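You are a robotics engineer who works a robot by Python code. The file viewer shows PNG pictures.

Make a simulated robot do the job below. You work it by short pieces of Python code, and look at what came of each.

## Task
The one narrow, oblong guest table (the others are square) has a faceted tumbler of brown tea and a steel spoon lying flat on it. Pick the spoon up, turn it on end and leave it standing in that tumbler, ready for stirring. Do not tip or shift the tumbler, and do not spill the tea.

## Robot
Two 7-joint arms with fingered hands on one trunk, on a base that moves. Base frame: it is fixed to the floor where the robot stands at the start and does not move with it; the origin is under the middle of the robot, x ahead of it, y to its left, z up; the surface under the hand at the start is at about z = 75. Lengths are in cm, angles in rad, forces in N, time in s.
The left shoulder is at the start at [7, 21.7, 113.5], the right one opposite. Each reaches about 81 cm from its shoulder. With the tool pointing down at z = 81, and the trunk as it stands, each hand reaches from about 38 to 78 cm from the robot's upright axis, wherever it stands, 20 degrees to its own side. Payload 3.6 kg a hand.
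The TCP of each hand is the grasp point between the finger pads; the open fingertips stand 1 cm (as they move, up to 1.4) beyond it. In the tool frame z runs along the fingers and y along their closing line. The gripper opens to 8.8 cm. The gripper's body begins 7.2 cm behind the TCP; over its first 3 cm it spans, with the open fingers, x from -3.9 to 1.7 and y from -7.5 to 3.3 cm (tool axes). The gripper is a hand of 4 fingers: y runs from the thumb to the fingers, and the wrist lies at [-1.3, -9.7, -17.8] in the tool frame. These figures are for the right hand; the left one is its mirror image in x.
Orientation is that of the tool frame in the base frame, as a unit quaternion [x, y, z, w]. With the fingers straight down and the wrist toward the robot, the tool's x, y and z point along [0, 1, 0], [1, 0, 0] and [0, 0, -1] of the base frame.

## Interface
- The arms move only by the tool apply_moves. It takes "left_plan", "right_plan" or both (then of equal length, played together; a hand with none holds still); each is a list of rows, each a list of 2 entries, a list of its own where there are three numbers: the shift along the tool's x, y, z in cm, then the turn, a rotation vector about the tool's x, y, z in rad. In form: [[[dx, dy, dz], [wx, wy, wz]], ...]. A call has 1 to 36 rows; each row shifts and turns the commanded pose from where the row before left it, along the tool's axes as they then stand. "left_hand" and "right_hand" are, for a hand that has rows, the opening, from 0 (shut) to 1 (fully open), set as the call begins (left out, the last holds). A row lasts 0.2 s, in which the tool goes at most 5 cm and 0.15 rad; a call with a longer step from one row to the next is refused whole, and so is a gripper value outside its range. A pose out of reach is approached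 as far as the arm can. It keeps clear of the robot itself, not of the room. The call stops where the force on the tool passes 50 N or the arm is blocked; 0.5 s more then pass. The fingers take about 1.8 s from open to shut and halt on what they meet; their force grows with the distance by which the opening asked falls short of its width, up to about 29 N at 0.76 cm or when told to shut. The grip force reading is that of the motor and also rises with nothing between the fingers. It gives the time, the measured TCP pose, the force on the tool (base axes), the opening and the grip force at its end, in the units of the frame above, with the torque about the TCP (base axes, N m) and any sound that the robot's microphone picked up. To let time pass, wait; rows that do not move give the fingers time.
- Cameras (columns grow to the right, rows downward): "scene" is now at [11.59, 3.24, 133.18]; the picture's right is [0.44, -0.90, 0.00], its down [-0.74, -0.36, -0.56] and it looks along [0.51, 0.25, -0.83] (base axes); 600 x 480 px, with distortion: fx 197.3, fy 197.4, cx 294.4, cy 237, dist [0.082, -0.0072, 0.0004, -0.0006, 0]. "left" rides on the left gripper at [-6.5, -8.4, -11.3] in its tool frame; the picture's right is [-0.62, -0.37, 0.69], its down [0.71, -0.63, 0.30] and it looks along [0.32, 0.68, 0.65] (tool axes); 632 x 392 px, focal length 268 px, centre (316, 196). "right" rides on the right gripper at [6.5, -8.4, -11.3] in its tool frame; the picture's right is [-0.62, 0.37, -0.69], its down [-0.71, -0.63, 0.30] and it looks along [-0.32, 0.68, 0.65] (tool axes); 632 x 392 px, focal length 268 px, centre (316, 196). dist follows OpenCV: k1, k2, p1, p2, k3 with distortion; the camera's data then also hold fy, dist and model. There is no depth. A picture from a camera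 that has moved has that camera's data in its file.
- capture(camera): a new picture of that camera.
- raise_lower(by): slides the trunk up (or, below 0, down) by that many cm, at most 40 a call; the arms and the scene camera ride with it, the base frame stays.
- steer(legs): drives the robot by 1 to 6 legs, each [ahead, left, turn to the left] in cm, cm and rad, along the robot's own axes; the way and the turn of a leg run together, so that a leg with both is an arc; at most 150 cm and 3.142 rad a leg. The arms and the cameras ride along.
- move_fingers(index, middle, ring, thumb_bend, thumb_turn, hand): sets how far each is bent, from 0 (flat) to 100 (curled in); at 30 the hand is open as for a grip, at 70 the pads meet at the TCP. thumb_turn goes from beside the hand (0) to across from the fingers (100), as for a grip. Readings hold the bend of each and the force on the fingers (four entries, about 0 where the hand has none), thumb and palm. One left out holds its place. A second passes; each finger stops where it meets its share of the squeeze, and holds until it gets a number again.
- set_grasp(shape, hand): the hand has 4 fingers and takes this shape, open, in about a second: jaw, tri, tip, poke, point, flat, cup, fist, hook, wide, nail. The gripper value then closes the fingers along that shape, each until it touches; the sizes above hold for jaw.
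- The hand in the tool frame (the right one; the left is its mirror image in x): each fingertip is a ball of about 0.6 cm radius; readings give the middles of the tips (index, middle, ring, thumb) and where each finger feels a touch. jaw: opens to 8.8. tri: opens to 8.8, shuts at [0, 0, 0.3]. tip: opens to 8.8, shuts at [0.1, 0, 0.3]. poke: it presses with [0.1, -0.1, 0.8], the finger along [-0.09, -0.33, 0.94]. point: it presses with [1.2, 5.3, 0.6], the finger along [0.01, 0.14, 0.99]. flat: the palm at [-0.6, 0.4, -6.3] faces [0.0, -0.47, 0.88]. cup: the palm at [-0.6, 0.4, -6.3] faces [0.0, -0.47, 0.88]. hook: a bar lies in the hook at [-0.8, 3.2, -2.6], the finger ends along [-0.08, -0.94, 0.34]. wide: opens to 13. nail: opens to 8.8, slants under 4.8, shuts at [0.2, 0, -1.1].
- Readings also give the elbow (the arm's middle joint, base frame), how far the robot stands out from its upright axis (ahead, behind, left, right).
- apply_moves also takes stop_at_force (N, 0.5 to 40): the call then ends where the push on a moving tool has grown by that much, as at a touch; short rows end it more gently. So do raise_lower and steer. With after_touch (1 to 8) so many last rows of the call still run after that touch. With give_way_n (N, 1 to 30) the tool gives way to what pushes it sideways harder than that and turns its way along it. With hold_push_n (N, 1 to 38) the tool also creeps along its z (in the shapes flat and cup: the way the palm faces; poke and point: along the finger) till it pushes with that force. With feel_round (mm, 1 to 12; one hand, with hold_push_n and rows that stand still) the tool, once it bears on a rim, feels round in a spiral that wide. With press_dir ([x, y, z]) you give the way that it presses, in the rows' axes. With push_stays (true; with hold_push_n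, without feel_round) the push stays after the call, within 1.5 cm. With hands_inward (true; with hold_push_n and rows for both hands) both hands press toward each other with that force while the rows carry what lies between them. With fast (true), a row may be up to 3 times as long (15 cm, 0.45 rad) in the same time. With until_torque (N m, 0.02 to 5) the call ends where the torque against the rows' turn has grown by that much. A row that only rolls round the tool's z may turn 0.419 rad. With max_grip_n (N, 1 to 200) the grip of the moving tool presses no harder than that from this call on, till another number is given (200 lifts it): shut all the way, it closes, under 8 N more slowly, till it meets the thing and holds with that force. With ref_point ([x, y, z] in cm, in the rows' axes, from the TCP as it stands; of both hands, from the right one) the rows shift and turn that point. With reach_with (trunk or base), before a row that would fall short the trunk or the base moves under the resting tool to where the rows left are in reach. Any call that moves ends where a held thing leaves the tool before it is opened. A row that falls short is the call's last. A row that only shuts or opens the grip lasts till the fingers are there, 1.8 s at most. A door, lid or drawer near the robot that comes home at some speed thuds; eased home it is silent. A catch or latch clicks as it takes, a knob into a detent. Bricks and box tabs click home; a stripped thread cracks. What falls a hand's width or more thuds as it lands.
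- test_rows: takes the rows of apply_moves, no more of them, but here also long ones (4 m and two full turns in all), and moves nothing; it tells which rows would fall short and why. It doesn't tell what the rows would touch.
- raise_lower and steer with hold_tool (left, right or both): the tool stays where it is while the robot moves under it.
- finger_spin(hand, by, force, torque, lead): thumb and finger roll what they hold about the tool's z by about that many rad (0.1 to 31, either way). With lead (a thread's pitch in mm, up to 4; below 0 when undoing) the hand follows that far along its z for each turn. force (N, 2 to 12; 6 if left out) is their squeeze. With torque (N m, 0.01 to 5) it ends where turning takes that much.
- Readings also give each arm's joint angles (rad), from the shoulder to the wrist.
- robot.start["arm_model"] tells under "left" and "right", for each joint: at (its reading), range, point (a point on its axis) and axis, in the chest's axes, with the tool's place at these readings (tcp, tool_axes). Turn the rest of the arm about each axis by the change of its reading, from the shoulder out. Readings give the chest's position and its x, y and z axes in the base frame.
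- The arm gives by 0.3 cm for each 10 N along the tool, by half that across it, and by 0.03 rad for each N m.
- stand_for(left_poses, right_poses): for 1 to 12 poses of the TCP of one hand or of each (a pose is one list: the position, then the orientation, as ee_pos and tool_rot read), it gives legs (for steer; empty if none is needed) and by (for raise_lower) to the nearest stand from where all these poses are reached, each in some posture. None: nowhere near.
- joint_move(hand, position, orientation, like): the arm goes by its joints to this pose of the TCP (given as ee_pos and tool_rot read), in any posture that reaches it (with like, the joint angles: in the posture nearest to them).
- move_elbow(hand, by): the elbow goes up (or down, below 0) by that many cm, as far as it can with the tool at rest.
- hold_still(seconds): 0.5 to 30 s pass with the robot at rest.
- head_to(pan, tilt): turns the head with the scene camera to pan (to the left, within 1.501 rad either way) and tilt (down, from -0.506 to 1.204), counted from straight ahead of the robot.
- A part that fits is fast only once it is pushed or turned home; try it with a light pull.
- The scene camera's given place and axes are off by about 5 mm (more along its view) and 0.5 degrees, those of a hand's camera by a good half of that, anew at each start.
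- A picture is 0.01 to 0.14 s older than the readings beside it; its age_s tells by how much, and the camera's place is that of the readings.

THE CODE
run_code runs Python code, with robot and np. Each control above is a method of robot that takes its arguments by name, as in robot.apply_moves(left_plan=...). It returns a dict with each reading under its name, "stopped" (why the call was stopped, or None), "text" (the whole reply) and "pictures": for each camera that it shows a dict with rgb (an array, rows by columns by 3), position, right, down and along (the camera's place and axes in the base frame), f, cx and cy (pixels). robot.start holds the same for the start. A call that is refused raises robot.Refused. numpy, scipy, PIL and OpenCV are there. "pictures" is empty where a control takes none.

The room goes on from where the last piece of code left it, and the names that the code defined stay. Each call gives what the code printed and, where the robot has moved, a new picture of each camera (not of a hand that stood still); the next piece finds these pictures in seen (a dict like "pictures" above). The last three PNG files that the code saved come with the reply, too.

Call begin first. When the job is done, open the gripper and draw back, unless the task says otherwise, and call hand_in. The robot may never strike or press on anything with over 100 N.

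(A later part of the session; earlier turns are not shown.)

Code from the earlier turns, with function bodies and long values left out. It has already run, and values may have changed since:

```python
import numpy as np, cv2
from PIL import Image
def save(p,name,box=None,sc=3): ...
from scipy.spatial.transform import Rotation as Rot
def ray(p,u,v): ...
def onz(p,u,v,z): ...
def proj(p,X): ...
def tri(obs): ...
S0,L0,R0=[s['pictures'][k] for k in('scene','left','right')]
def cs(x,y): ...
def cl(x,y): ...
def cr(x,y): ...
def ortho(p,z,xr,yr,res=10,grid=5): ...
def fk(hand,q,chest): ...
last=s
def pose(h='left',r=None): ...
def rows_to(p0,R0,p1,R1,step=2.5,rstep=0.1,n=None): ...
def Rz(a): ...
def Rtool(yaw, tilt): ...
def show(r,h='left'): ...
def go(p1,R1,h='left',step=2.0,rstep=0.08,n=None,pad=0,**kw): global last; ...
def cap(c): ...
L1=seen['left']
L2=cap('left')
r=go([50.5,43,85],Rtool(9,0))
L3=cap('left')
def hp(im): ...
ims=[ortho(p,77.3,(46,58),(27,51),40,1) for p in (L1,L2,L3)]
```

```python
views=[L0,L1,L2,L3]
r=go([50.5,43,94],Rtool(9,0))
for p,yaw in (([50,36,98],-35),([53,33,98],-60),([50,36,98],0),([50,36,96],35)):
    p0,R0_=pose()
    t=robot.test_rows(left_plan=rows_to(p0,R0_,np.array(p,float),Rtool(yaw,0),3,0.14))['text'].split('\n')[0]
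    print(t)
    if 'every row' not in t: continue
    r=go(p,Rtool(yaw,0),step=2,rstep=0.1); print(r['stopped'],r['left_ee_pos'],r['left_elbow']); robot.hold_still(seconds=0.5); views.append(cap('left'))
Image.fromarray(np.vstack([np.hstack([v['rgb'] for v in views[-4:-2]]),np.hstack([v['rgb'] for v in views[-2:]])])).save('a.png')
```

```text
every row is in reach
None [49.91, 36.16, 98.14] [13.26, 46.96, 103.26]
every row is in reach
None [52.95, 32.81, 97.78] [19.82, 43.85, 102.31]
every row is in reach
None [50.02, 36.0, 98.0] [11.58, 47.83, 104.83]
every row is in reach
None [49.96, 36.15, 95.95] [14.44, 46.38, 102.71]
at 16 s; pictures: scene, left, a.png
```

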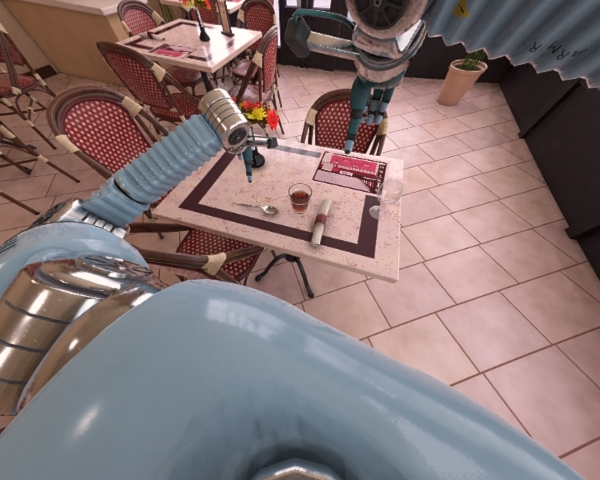

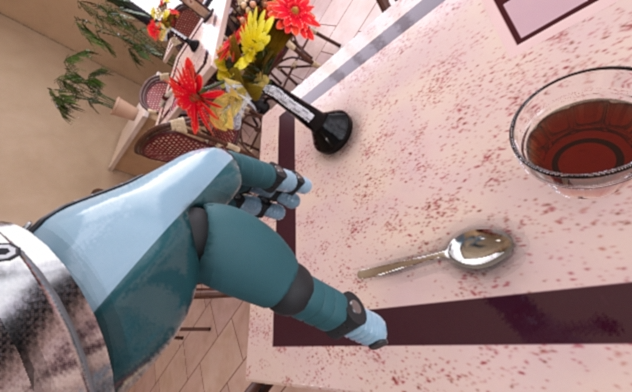

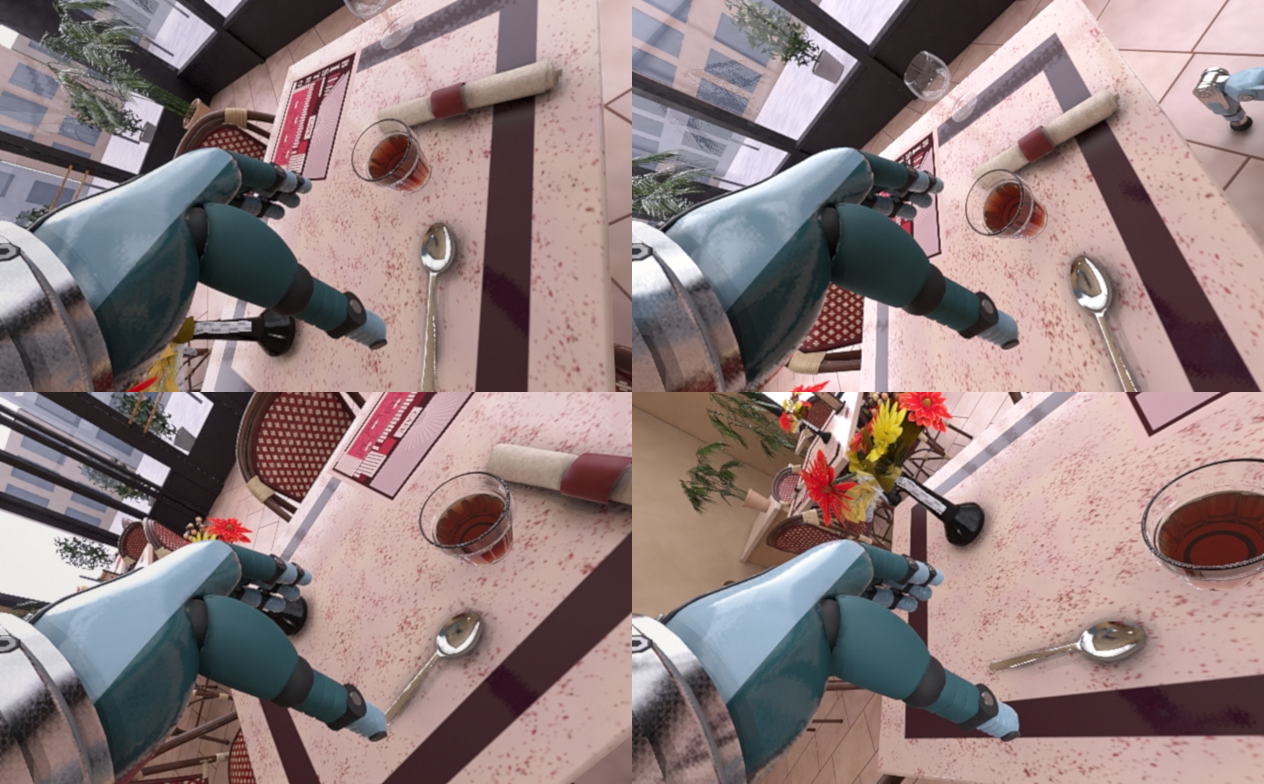

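```python
from scipy.optimize import least_squares
handmask=np.zeros((392,632),np.uint8)
cv2.fillPoly(handmask,[np.array([(0,205),(200,135),(320,165),(320,230),(400,310),(400,360),(330,360),(190,300),(130,392),(0,392)])],255)
def corr(p,x):
    Rc=np.stack([p['right'],p['down'],p['along']],1)
    q=dict(p);q['position']=np.array(p['position'])+Rc@x[:3]
    R2=Rc@Rot.from_rotvec(x[3:6]).as_matrix()
    q['right'],q['down'],q['along']=R2[:,0],R2[:,1],R2[:,2]
    return q
def patchobs(views,z,x=np.zeros(6),ref=6,mask=handmask):
    obs=[]
    cen=[(a,b) for a in np.arange(56.5,68,2.5) for b in np.arange(33,52,3)]+[(47.5,47),(50,27),(52,24),(42.5,35),(43,28),(41,42),(44.5,20),(53,53),(49,54)]
    for a,b in cen:
        ims={}
        for i,v in enumerate(views):
            q=corr(v,x)
            cs_=proj(q,np.array([[a+u,b+w,z] for u in(-2,2) for w in(-2,2)]))
            if cs_.min()<0 or cs_[:,0].max()>631 or cs_[:,1].max()>391: continue
            if any(mask[int(c[1]),int(c[0])] for c in cs_): continue
            ims[i]=hp(ortho(q,z,(a-2.5,a+2.5),(b-2.5,b+2.5),16,0))
        if len(ims)<3: continue
        k=ref if ref in ims else list(ims)[len(ims)//2]
        T=ims[k][14:-14,14:-14]; o=[]
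        for i,im in ims.items():
            m=cv2.matchTemplate(im,T,cv2.TM_CCOEFF_NORMED)
            r_,c_=np.unravel_index(m.argmax(),m.shape)
            if m.max()<0.7 or min(r_,c_)==0 or max(r_,c_)>=m.shape[0]-1: continue
            dr=.5*(m[r_-1,c_]-m[r_+1,c_])/(m[r_-1,c_]-2*m[r_,c_]+m[r_+1,c_]); dc=.5*(m[r_,c_-1]-m[r_,c_+1])/(m[r_,c_-1]-2*m[r_,c_]+m[r_,c_+1])
            P=[a-(r_+dr-14)/16,b-(c_+dc-14)/16,z]
            o.append((i,*proj(corr(views[i],x),P)[0]))
        if len(o)>=3: obs.append(o)
    return obs
z=76.;x=np.zeros(6)
for it in range(2):
    obs=patchobs(views,z,x)
    def res(w):
        vs=[corr(v,w[:6]) for v in views];out=[]
        for o in obs:
            P=np.array([onz(vs[i],u,v,w[6]) for i,u,v in o]);out+=list((P-P.mean(0))[:,:2].ravel()/0.05)
        return np.r_[out,w[:3]/0.3*3,w[3:6]/0.005*3]
    sol=least_squares(res,np.r_[x,z],loss='soft_l1');x=sol.x[:6];z=sol.x[6]
    print(len(obs),sum(map(len,obs)),x[:3],np.degrees(x[3:]),z,np.std(sol.fun[:-6])*0.05)
xL=x;ZT=z
V=[corr(v,xL) for v in views]
ims=[ortho(p,ZT,(46,60),(27,51),32,1) for p in (V[2],V[4],V[5],V[7])]
Image.fromarray(np.vstack([np.hstack(ims[:2]),np.hstack(ims[2:])])).save('a.png')
print([v['position'] for v in V])
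```

```text
37 192 [ 0.02 -0.18  0.03] [-0.55  0.31 -0.1 ] 75.52630896641905 0.019488796740746238
37 195 [ 0.01 -0.18  0.03] [-0.55  0.32 -0.09] 75.52828121752 0.019254297382481515
[array([ 27.27,  39.29, 115.4 ]), array([ 36.81,  36.14, 109.56]), array([ 41.65,  35.15, 102.5 ]), array([43.62, 35.14, 96.26]), array([ 39.37,  35.45, 109.67]), array([ 43.22,  36.66, 109.2 ]), array([ 41.61,  29.38, 109.46]), array([ 46.97,  25.97, 107.48])]
at 16 s; pictures: a.png
```

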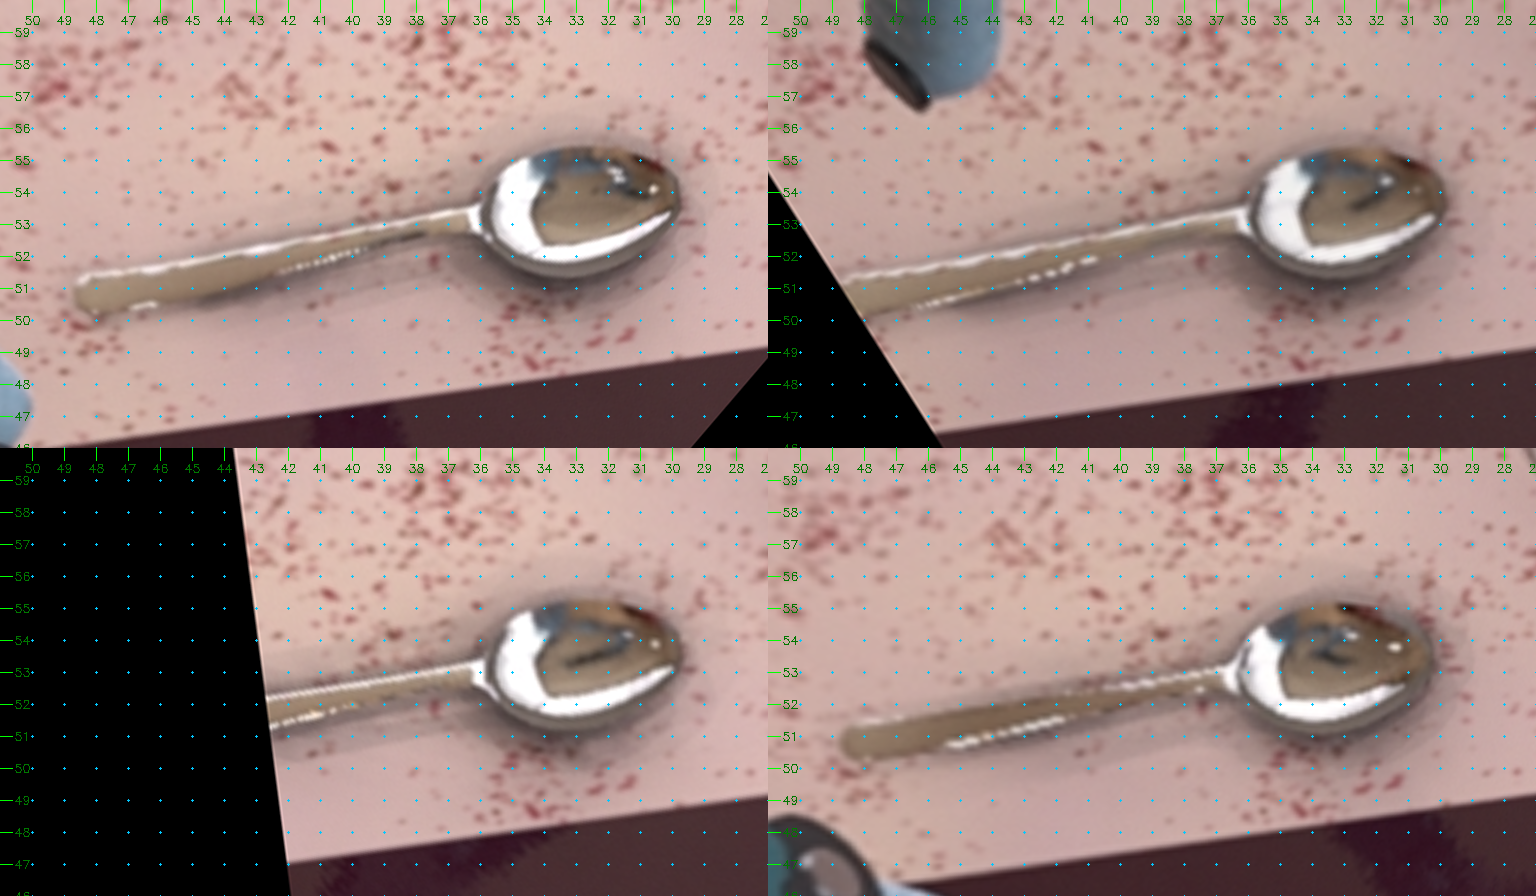

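```python
def to(i,x,y): return (V[i],*proj(V[i],[x,y,ZT])[0])
print('tip',tri([to(2,53.85,29.75),to(4,53.8,29.8),to(5,53.6,29.7),to(7,53.45,30.2)]))
print('neck',tri([to(2,53.1,36.1),to(4,53.1,36.1),to(5,52.9,36.05),to(7,52.85,36.65)]))
print('end',tri([to(2,50.75,48.65),to(7,50.75,48.75)]))
ims=[ortho(p,84.5,(52,66),(17,31),32,1) for p in (V[0],V[4],V[5],V[6],V[7],V[1])]
Image.fromarray(np.vstack([np.hstack(ims[:3]),np.hstack(ims[3:])])).save('a.png')
```

```text
tip (array([53.17, 30.03, 76.99]), array([0.03, 0.02, 0.03, 0.02]))
neck (array([52.49, 36.08, 77.07]), array([0.05, 0.01, 0.03, 0.09]))
end (array([50.71, 48.58, 75.73]), array([0.03, 0.03]))
at 16 s; pictures: a.png
```

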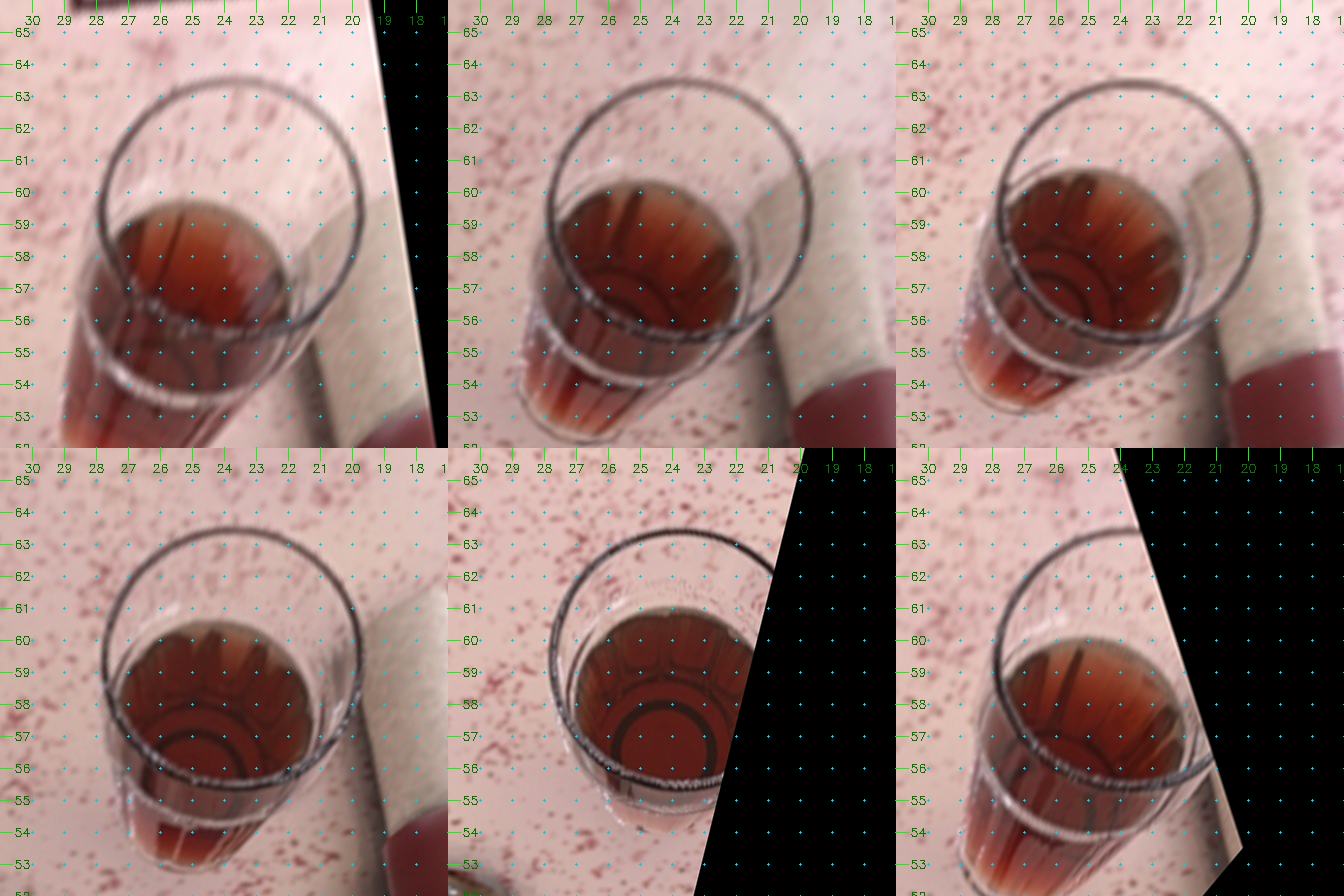

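```python
CUP=np.array([59.4,23.75,84.5])
TIP=np.array([53.17,30.03,76.99]);END=np.array([50.71,48.58,75.73]);NECK=np.array([52.49,36.08,77.07])
u=(END-TIP)*[1,1,0];u/=np.linalg.norm(u);YAW=np.degrees(np.arctan2(-u[0],u[1]));print(YAW)
G=TIP+u*13.0;print(G)
r=go([G[0],G[1],93],Rtool(YAW,0))
last=robot.set_grasp(shape='nail',hand='left');show(last)
r=go([G[0],G[1],82],Rtool(YAW,0),left_hand=0.28,pad=3);show(r)
save(cap('left'),'a.png',(200,80,632,392),3)
```

```text
7.554175967393688
[51.46 42.92 76.99]
stopped None t 18.3
  ee_pos [51.38, 42.67, 93.24]
  tool_rot [0.66, 0.752, 0.001, -0.001]
  force [-0.1, -0.1, -0.5]
  torque [-0.02, 0.02, -0.04]
  gripper_width 8.78
  grip_force 0.0
  finger forces [0.1, 0.0, 0.0, 0.0, 0.0, 0.1]
  fingertips [[-0.12, 4.93, 0.12], [0.82, -0.23, -3.75], [2.06, -0.61, -4.3], [0.02, -5.07, 0.08]]
  bend [30.0, 92.0, 93.0, 33.0, 97.0]
  elbow [10.12, 47.74, 105.64]
  joint angles [0.045, 1.262, 0.073, 1.866, 1.051, -1.176, 0.421]
stopped None t 20.4
  ee_pos [51.66, 42.89, 81.94]
  tool_rot [0.66, 0.752, 0.001, -0.001]
  force [0.3, -0.5, 0.6]
  torque [-0.03, 0.0, -0.01]
  gripper_width 2.55
  grip_force 0.1
  finger forces [0.1, 0.0, 0.1, 0.0, 0.0, 0.0]
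  fingertips [[-0.21, 1.72, -1.11], [0.68, -0.3, -3.97], [2.03, -0.59, -4.72], [-0.07, -1.9, -1.1]]
  bend [70.0, 93.0, 95.0, 50.0, 100.0]
  elbow [9.63, 46.41, 101.01]
  joint angles [-0.019, 1.112, -0.066, 1.752, 0.866, -0.967, 0.396]
at 20 s; pictures: scene, left, a.png
```

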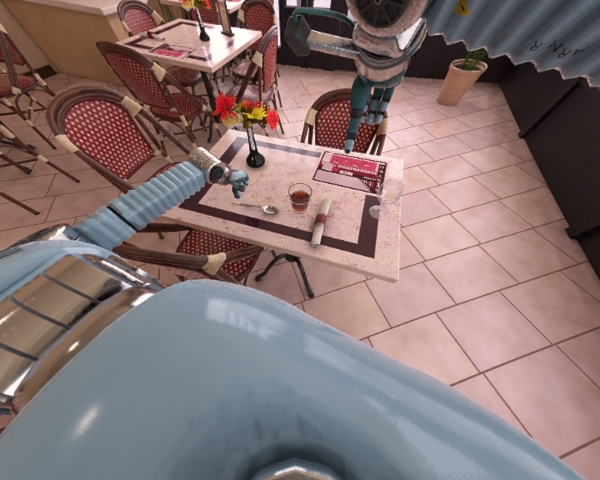

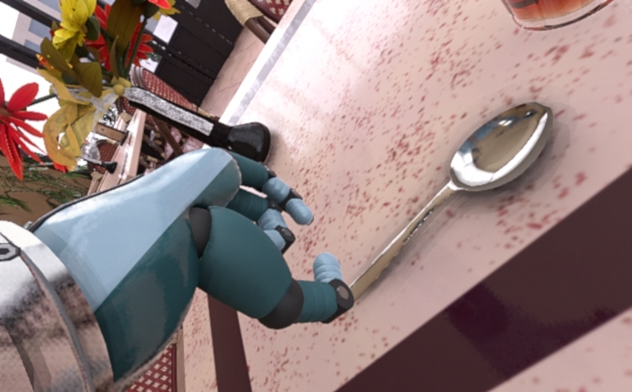

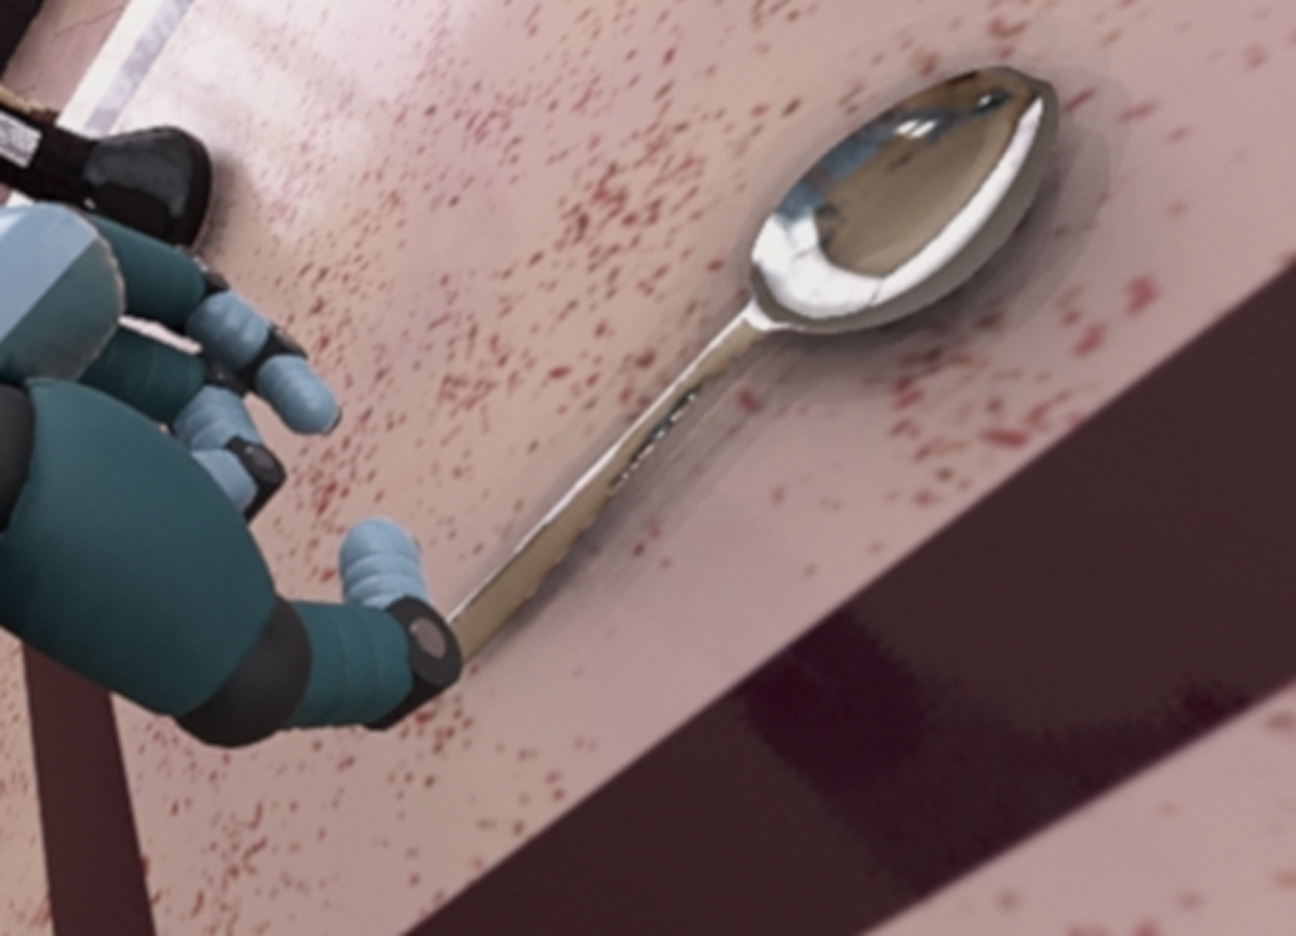

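```python
def tips(r=None,h='left'):
    r=r or last;p,R=pose(h,r);return p+R.apply(np.array(r[h+'_fingertips']))
Gm=np.array([51.44,42.92])
tgt=np.array([Gm[0]+0.07,Gm[1]+0.15,76.5])
r=go(tgt,Rtool(YAW,0),step=0.8,pad=2,stop_at_force=4);show(r);print(tips(), tips()[[0,3]].mean(0))
p=corr(cap('left'),xL)
im=cv2.resize(p['rgb'],None,fx=3,fy=3,interpolation=cv2.INTER_CUBIC)
for P in list(tips()[[0,3]])+[[*Gm,ZT+0.5],TIP,NECK,END]:
    c=(proj(p,P)[0]+.5)*3-.5;cv2.circle(im,tuple(int(a) for a in c),4,(0,255,0),-1)
Image.fromarray(im[150:1150,600:]).save('a.png')
```

```text
stopped None t 23.1
  ee_pos [51.32, 43.12, 76.46]
  tool_rot [0.66, 0.752, 0.001, -0.001]
  force [0.1, -0.9, -1.6]
  torque [0.0, -0.02, -0.02]
  gripper_width 2.49
  grip_force 0.1
  finger forces [0.1, 0.0, 0.0, 0.0, 0.0, 0.1]
  fingertips [[-0.03, 1.81, -1.0], [0.68, -0.3, -3.97], [2.09, -0.55, -4.66], [-0.07, -1.9, -1.1]]
  bend [70.0, 93.0, 95.0, 50.0, 100.0]
  elbow [9.58, 45.4, 98.99]
  joint angles [-0.024, 1.03, -0.134, 1.66, 0.796, -0.862, 0.367]
[[53.12 43.32 77.46]
 [50.94 43.74 80.43]
 [50.5  45.11 81.13]
 [49.45 42.8  77.56]] [51.28 43.06 77.51]
at 23 s; pictures: scene, left, a.png
```

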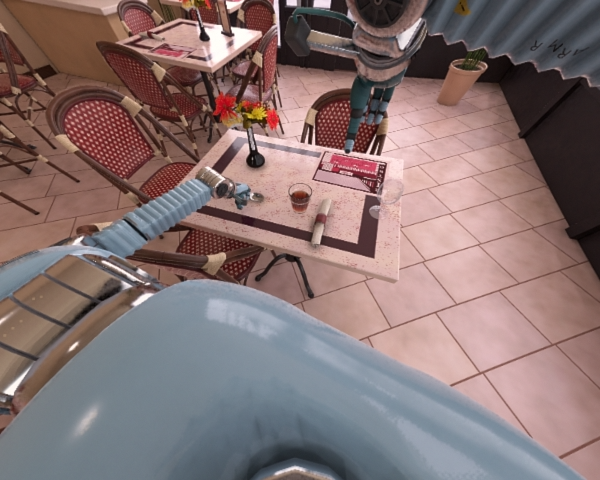

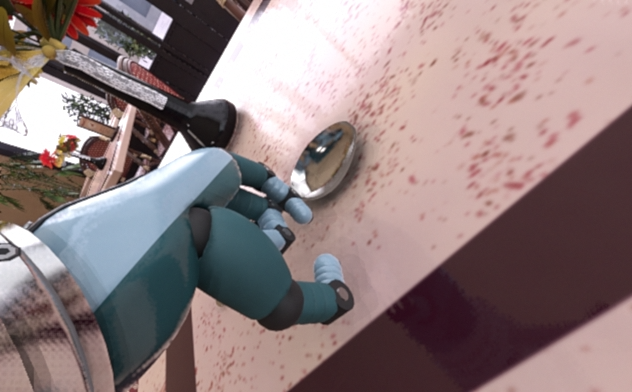

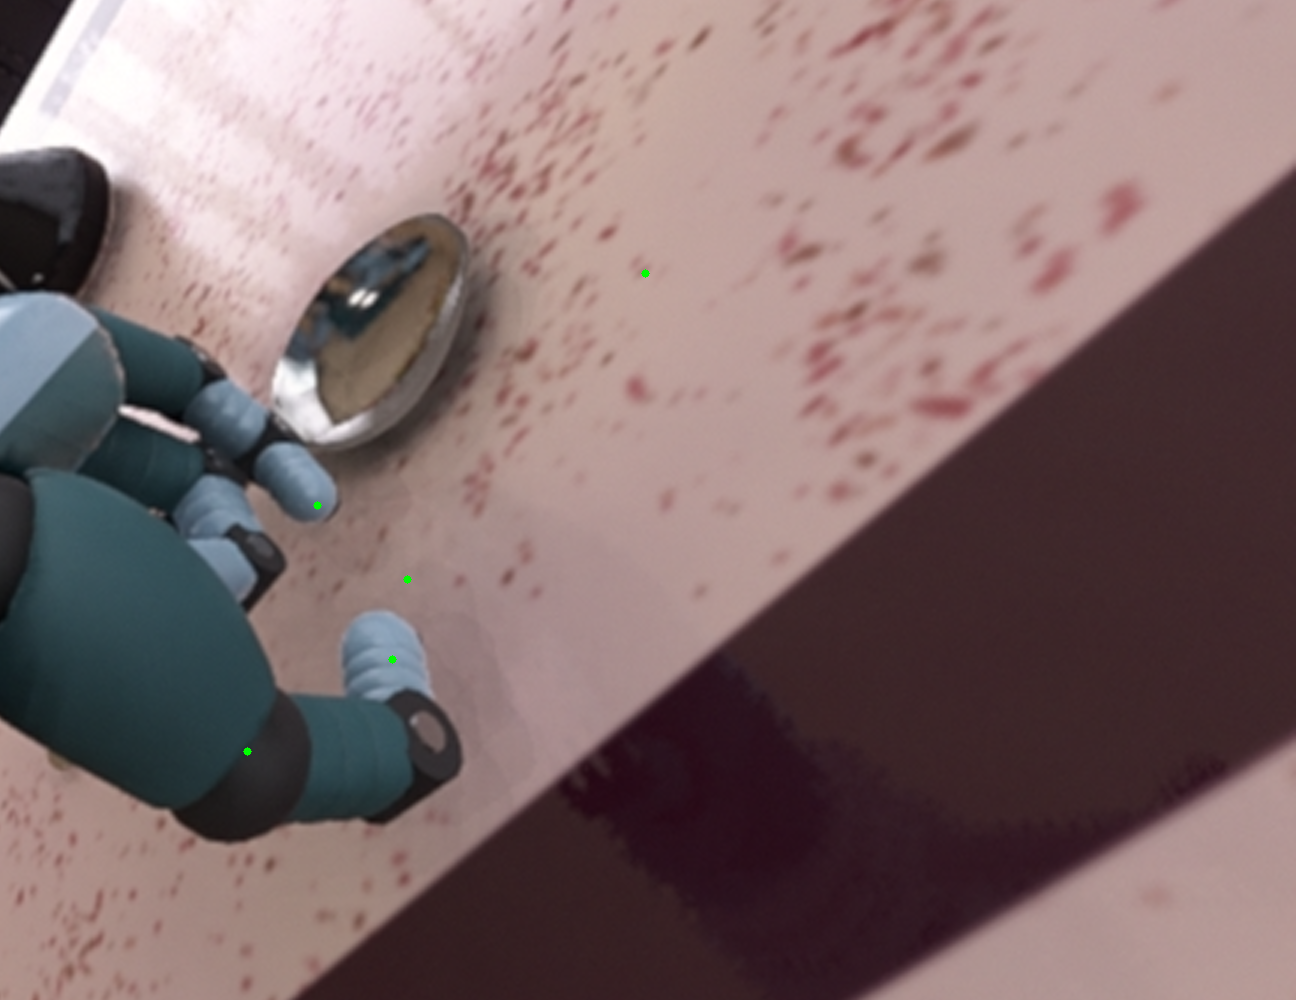

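```python
La=cap('left')
r=go([51.3,43.1,80],Rtool(YAW,0),step=0.8,pad=1);show(r)
r=go([49,44,91],Rtool(YAW,0),step=1.5,pad=2);show(r)
robot.hold_still(seconds=1.0)
Lb=corr(cap('left'),xL)
Image.fromarray(ortho(Lb,ZT,(42,68),(28,62),30,1)).save('a.png')
save(cap('scene'),'b.png',(140,80,420,300),4)
```

```text
stopped None t 24.5
  ee_pos [51.38, 43.13, 79.9]
  tool_rot [0.66, 0.752, 0.001, -0.001]
  force [-0.6, 0.7, -0.6]
  torque [0.02, 0.0, 0.03]
  gripper_width 2.49
  grip_force 0.1
  finger forces [0.0, 0.0, 0.0, 0.0, 0.1, 0.1]
  fingertips [[-0.03, 1.81, -1.0], [0.68, -0.3, -3.97], [2.09, -0.55, -4.66], [-0.07, -1.9, -1.1]]
  bend [70.0, 93.0, 95.0, 50.0, 100.0]
  elbow [9.62, 45.89, 100.35]
  joint angles [-0.035, 1.086, -0.082, 1.724, 0.843, -0.925, 0.386]
stopped None t 26.6
  ee_pos [48.97, 44.1, 91.03]
  tool_rot [0.659, 0.752, -0.004, 0.002]
  force [-0.7, 0.7, -0.1]
  torque [0.0, -0.04, -0.02]
  gripper_width 2.49
  grip_force 0.1
  finger forces [0.1, 0.0, 0.0, 0.1, 0.0, 0.0]
  fingertips [[-0.03, 1.81, -1.0], [0.68, -0.3, -3.97], [2.09, -0.55, -4.66], [-0.07, -1.9, -1.1]]
  bend [70.0, 93.0, 95.0, 50.0, 100.0]
  elbow [7.5, 47.96, 104.89]
  joint angles [-0.271, 1.227, 0.34, 1.906, 1.058, -1.121, 0.374]
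at 28 s; pictures: scene, left, a.png, b.png
```

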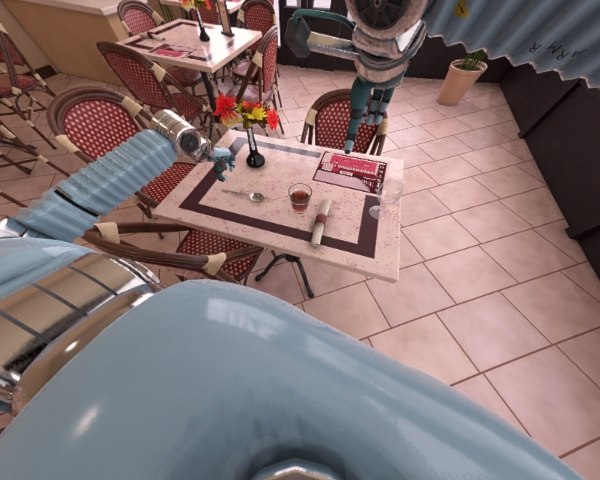

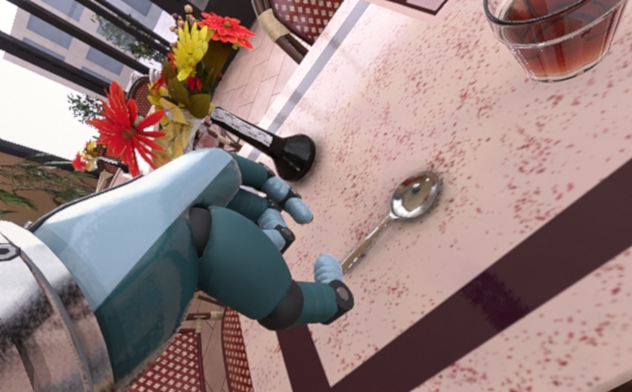

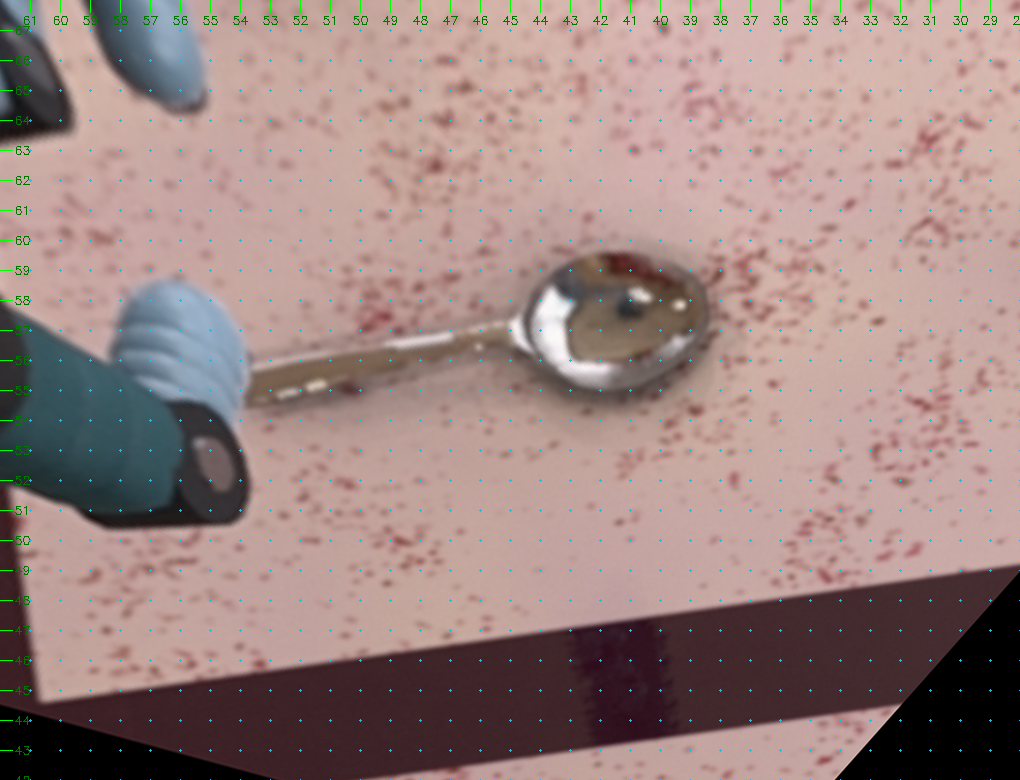

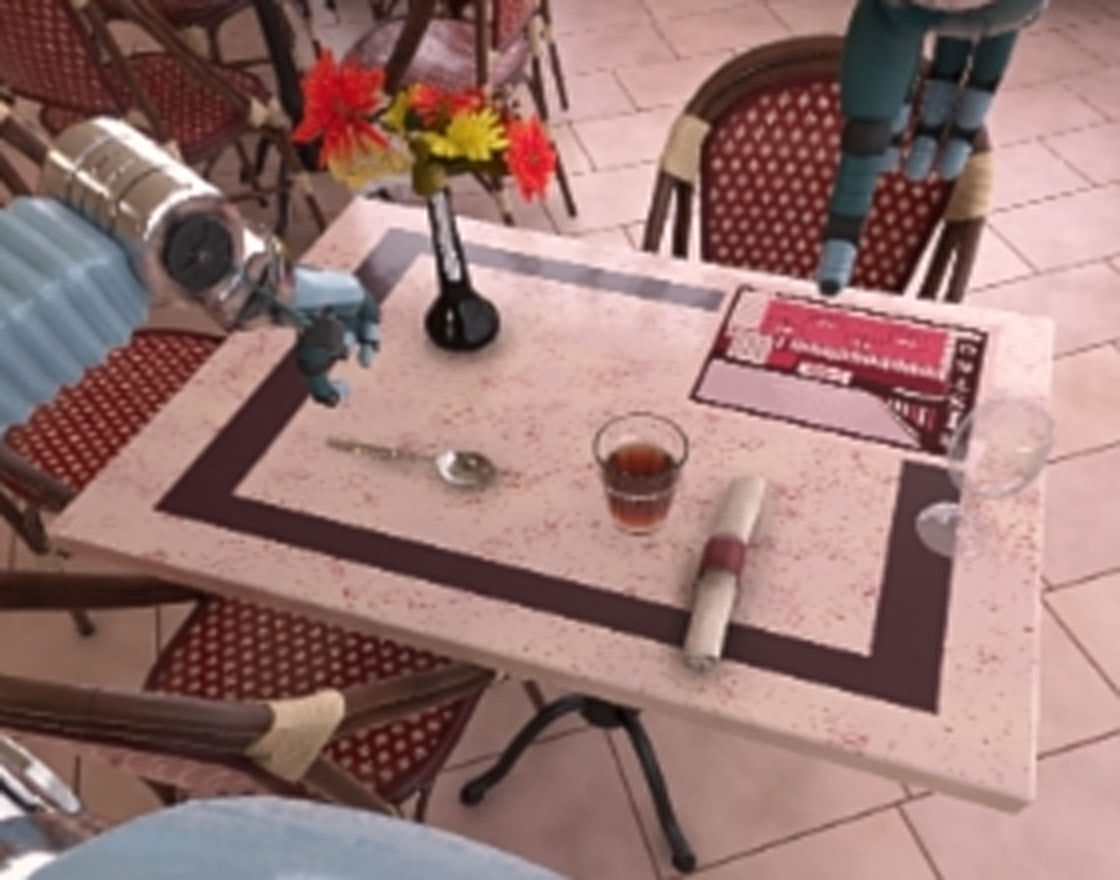

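```python
r=go([47,46,91],Rtool(-8,0),step=1.5,pad=2)
robot.hold_still(seconds=0.5)
Lc=corr(cap('left'),xL)
r=go([50,41,91],Rtool(25,0),step=1.5,pad=2)
robot.hold_still(seconds=0.5)
Ld=corr(cap('left'),xL)
Image.fromarray(np.vstack([ortho(p,ZT,(50,62),(35,60),40,1) for p in (Lb,Lc,Ld)])).save('a.png')
Image.fromarray(np.hstack([cv2.resize(p['rgb'][0:240,40:320],None,fx=2,fy=2,interpolation=cv2.INTER_CUBIC) for p in (V[2],V[7],Lb)])).save('b.png')
```

```text
at 32 s; pictures: scene, left, a.png, b.png
```

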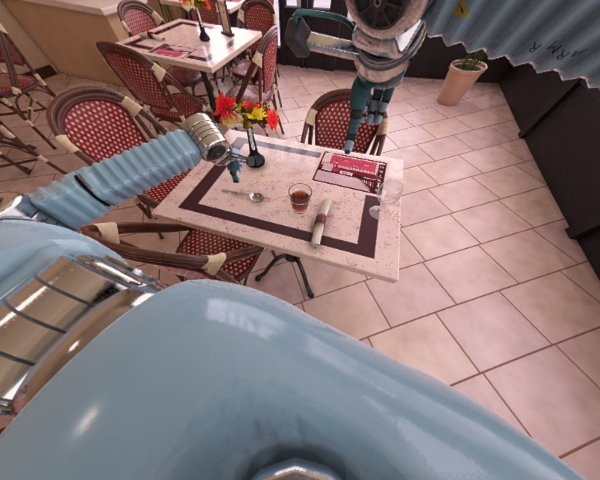

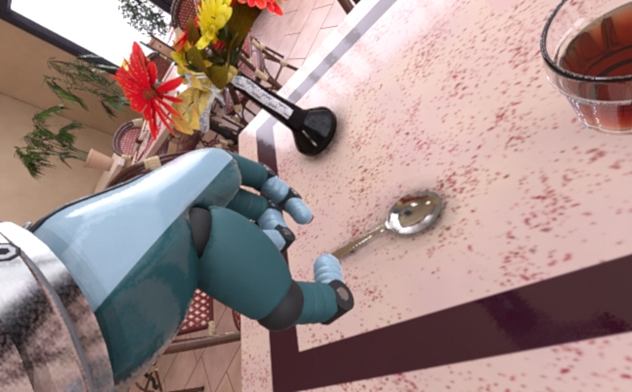

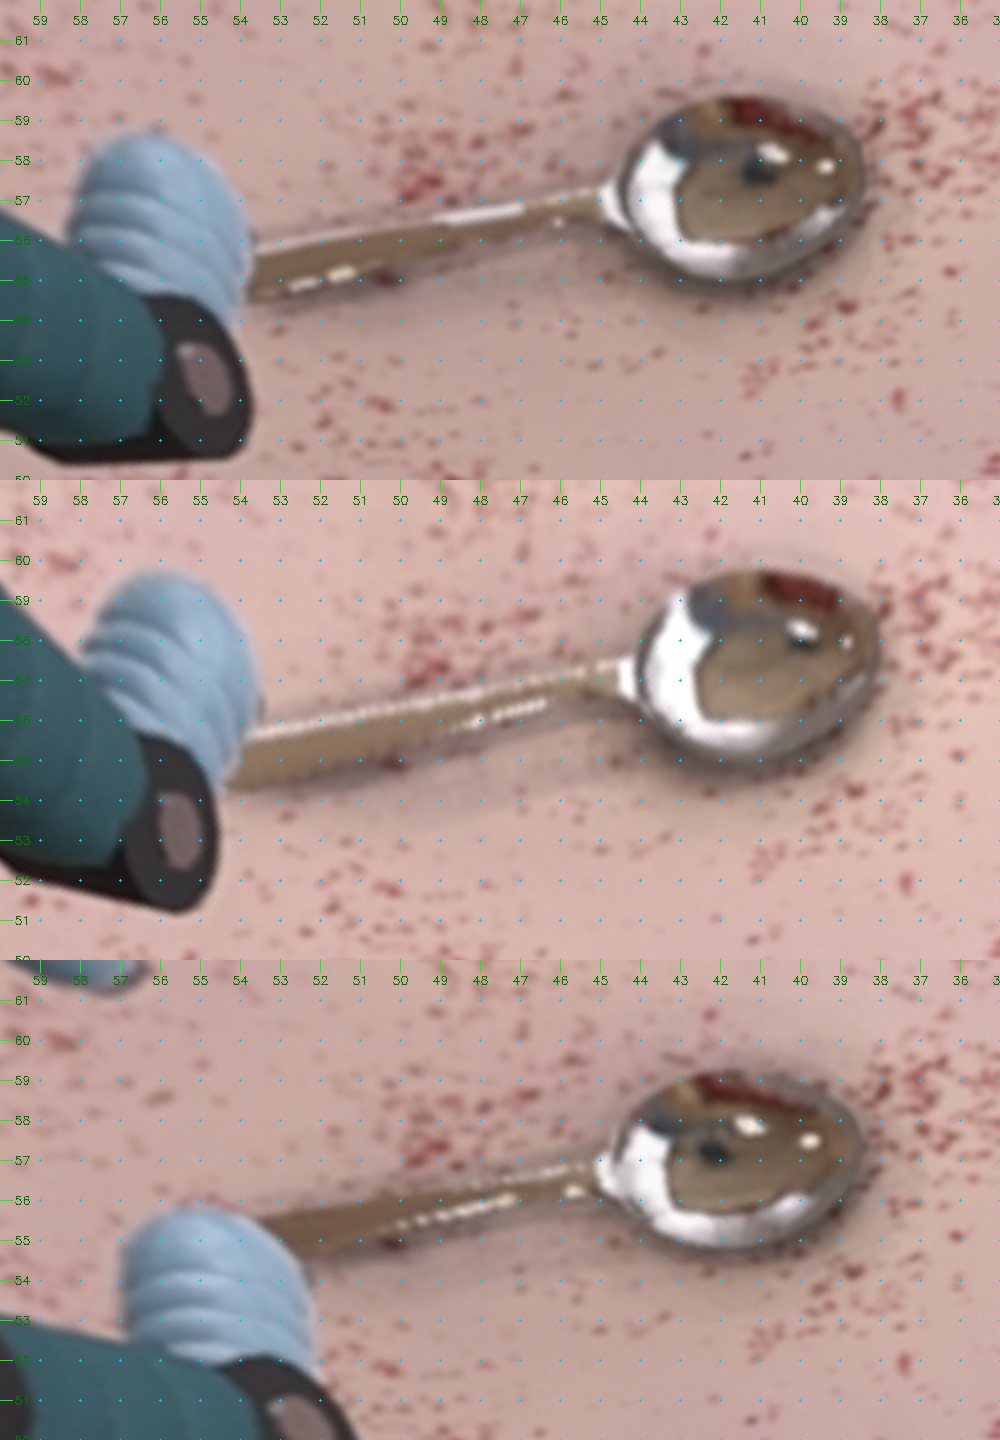

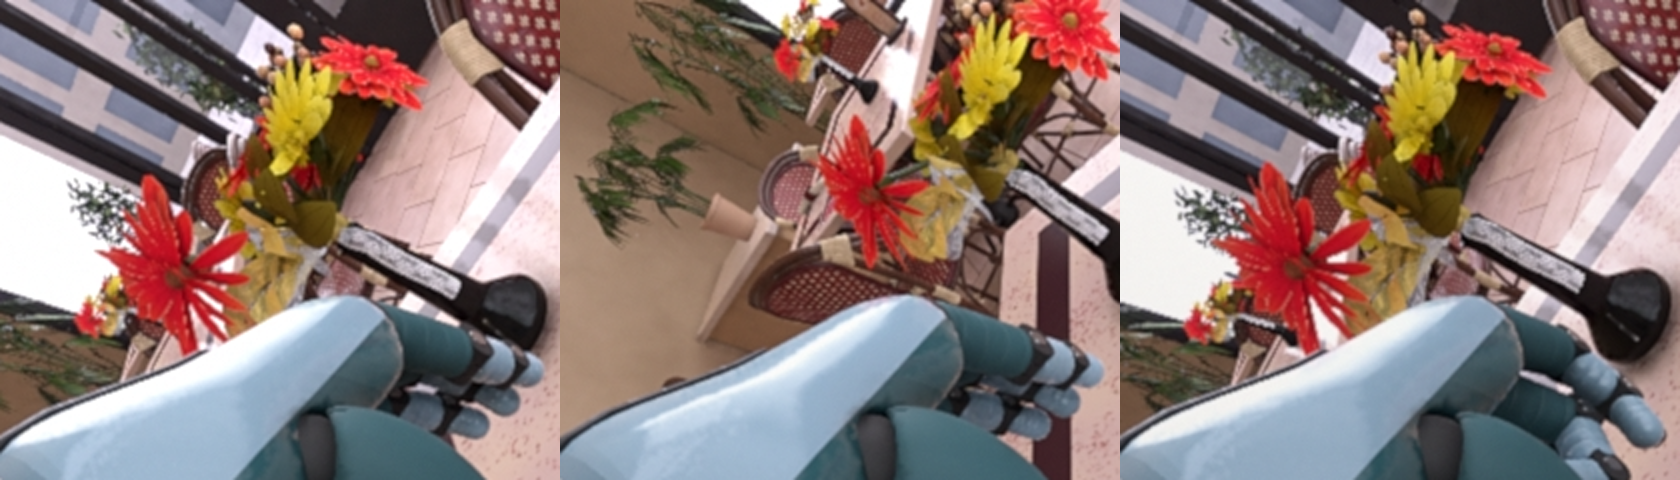

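```python
def tp(p,x,y,z=None): return (p,*proj(p,[x,y,ZT if z is None else z])[0])
print('tip',tri([tp(Lb,57.6,38.38),tp(Lc,57.8,37.98),tp(Ld,57.2,38.45)]))
print('neck',tri([tp(Lb,56.9,44.55),tp(Lc,57.05,44.1),tp(Ld,56.6,44.7)]))
print([p['position'] for p in (Lb,Lc,Ld)])
def fb(i,x,y): return ((V[2],V[7],Lb)[i],40+(x-560*i)/2,y/2)
print('fl c',tri([fb(0,174,277),fb(1,870,197),fb(2,1294,268)]))
print('fl top',tri([fb(0,150,175),fb(1,855,115),fb(2,1268,162)]))
print('fl left',tri([fb(0,98,253),fb(1,818,158),fb(2,1213,245)]))
print('fl r',tri([fb(0,247,233),fb(1,930,182),fb(2,1371,222)]))
print('yel',tri([fb(0,275,172),fb(1,955,138),fb(2,1400,160)]))
r=go([47,48,88],Rtool(0,0),step=1.5,pad=2)
robot.hold_still(seconds=0.5)
Le=corr(cap('left'),xL)
r=go([50.5,50,83],Rtool(8,0),step=1.5,pad=2);show(r)
robot.hold_still(seconds=0.5)
Lf=corr(cap('left'),xL)
print([p['position'] for p in (Le,Lf)])
Image.fromarray(np.vstack([ortho(p,ZT,(50,62),(35,60),40,1) for p in (Le,Lf)])).save('a.png')
```

```text
tip (array([56.63, 38.16, 77.06]), array([0.14, 0.04, 0.13]))
neck (array([55.96, 43.97, 77.12]), array([0.12, 0.08, 0.04]))
[array([ 41.81,  36.69, 102.52]), array([ 37.85,  40.64, 102.52]), array([ 45.5 ,  31.46, 102.44])]
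fl c (array([71.02, 58.3 , 99.14]), array([0.13, 0.22, 0.1 ]))
fl top (array([ 72.62,  54.  , 101.99]), array([0.03, 0.01, 0.02]))
fl left (array([ 73.24,  60.42, 102.44]), array([0.18, 0.41, 0.23]))
fl r (array([70.66, 53.39, 97.27]), array([0.1 , 0.11, 0.02]))
yel (array([71.6 , 49.91, 97.5 ]), array([0.05, 0.12, 0.1 ]))
stopped None t 36.0
  ee_pos [50.5, 49.99, 82.94]
  tool_rot [0.658, 0.753, -0.002, -0.003]
  force [0.6, 0.2, -0.1]
  torque [0.0, 0.0, -0.02]
  gripper_width 2.49
  grip_force 0.1
  finger forces [0.0, 0.0, 0.1, 0.1, 0.0, 0.0]
  fingertips [[-0.03, 1.81, -1.0], [0.68, -0.3, -3.97], [2.09, -0.55, -4.66], [-0.07, -1.9, -1.1]]
  bend [70.0, 93.0, 95.0, 50.0, 100.0]
  elbow [8.65, 48.31, 104.87]
  joint angles [-0.14, 1.271, 0.026, 1.613, 1.131, -0.841, 0.227]
[array([38.66, 41.65, 99.3 ]), array([43.35, 42.36, 94.45])]
at 37 s; pictures: scene, left, a.png
```

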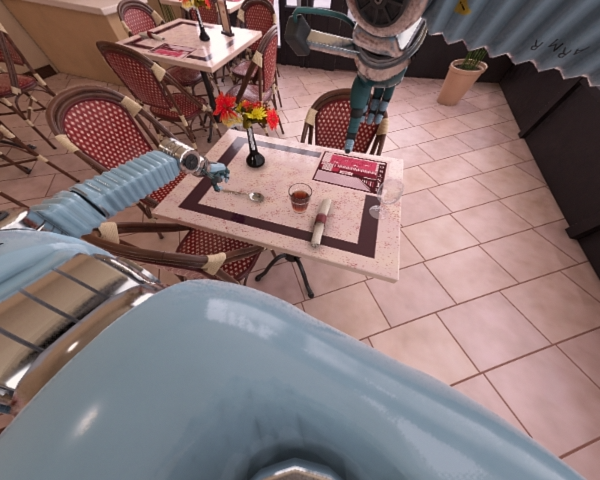

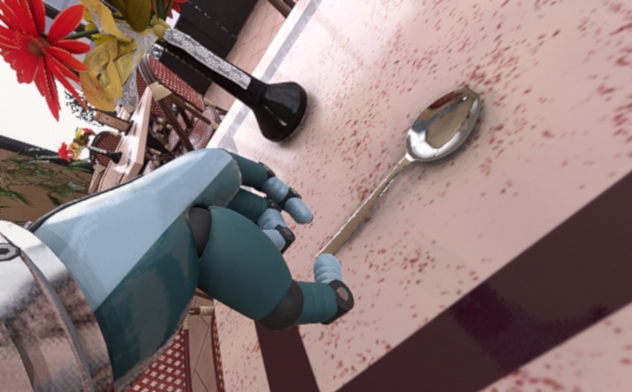

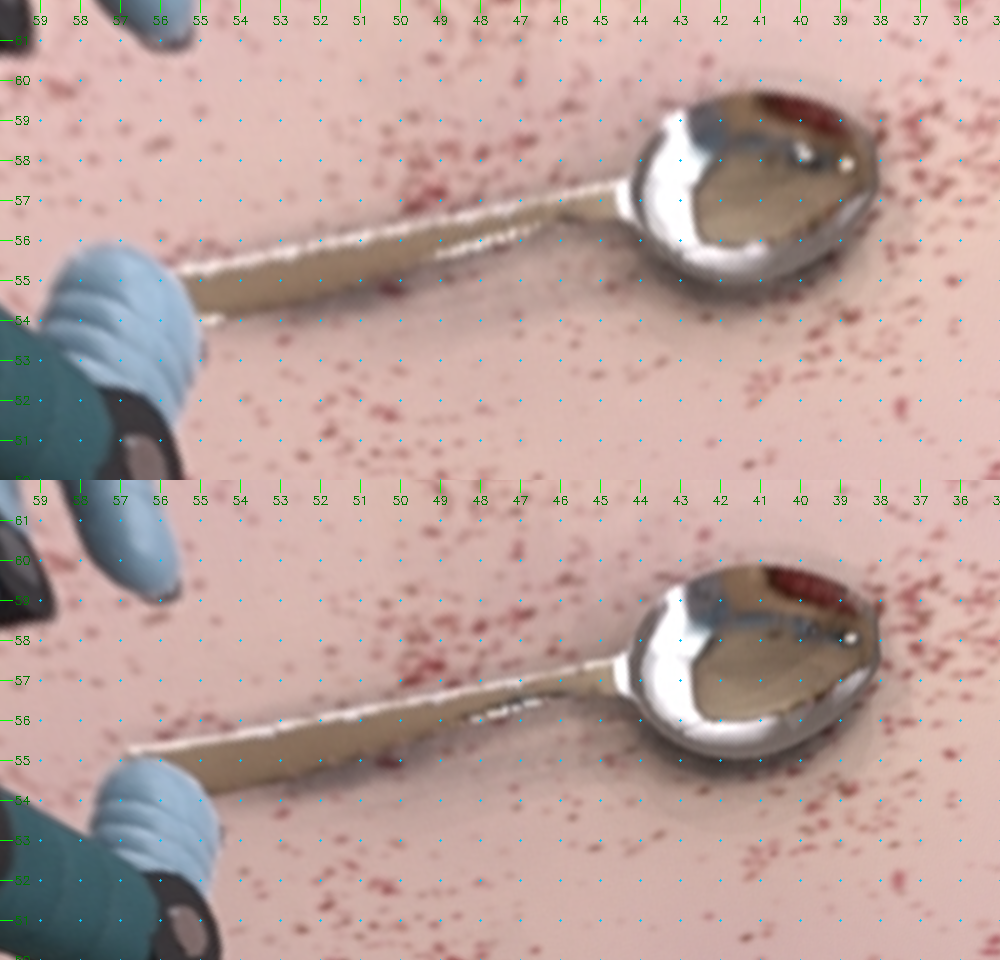

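```python
TIP=np.array([56.8,38.25,77.05]);NECK=np.array([56.05,44.25,77.1]);END=np.array([54.4,56.8,75.75])
Gm=np.array([55.1,51.1])
def mark(pts,name='a.png',cam='left'):
    p=corr(cap(cam),xL)
    im=cv2.resize(p['rgb'],None,fx=3,fy=3,interpolation=cv2.INTER_CUBIC)
    for P in pts:
        c=(proj(p,P)[0]+.5)*3-.5;cv2.circle(im,tuple(int(a) for a in c),4,(0,255,0),-1)
    Image.fromarray(im[150:1150,600:]).save(name);return p
r=go([Gm[0]+0.05,Gm[1]+0.05,80],Rtool(YAW,0),step=1,pad=2);print(r['stopped'],tips()[[0,3]].mean(0))
mark([[*Gm,ZT+0.7],TIP,NECK,END],'a.png')
r=go([Gm[0]+0.05,Gm[1]+0.05,76.8],Rtool(YAW,0),step=0.6,pad=3,stop_at_force=4);show(r);print(tips(), tips()[[0,3]].mean(0))
Lg=mark(list(tips()[[0,3]])+[[*Gm,ZT+0.7],TIP,NECK,END],'b.png')
```

```text
None [54.95 51.01 81.03]
stopped None t 40.3
  ee_pos [55.38, 51.27, 76.87]
  tool_rot [0.657, 0.754, -0.001, 0.004]
  force [0.2, 0.3, -0.7]
  torque [0.0, 0.01, -0.01]
  gripper_width 2.49
  grip_force 0.0
  finger forces [0.0, 0.0, 0.0, 0.1, 0.0, 0.0]
  fingertips [[-0.03, 1.81, -1.0], [0.68, -0.3, -3.97], [2.09, -0.55, -4.66], [-0.07, -1.9, -1.1]]
  bend [70.0, 93.0, 95.0, 50.0, 100.0]
  elbow [14.21, 44.44, 99.15]
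  joint angles [0.284, 0.998, -0.257, 1.253, 1.031, -0.824, 0.003]
[[57.17 51.49 77.88]
 [54.97 51.93 80.83]
 [54.53 53.3  81.51]
 [53.5  50.95 77.96]] [55.34 51.22 77.92]
at 40 s; pictures: scene, left, a.png, b.png
```

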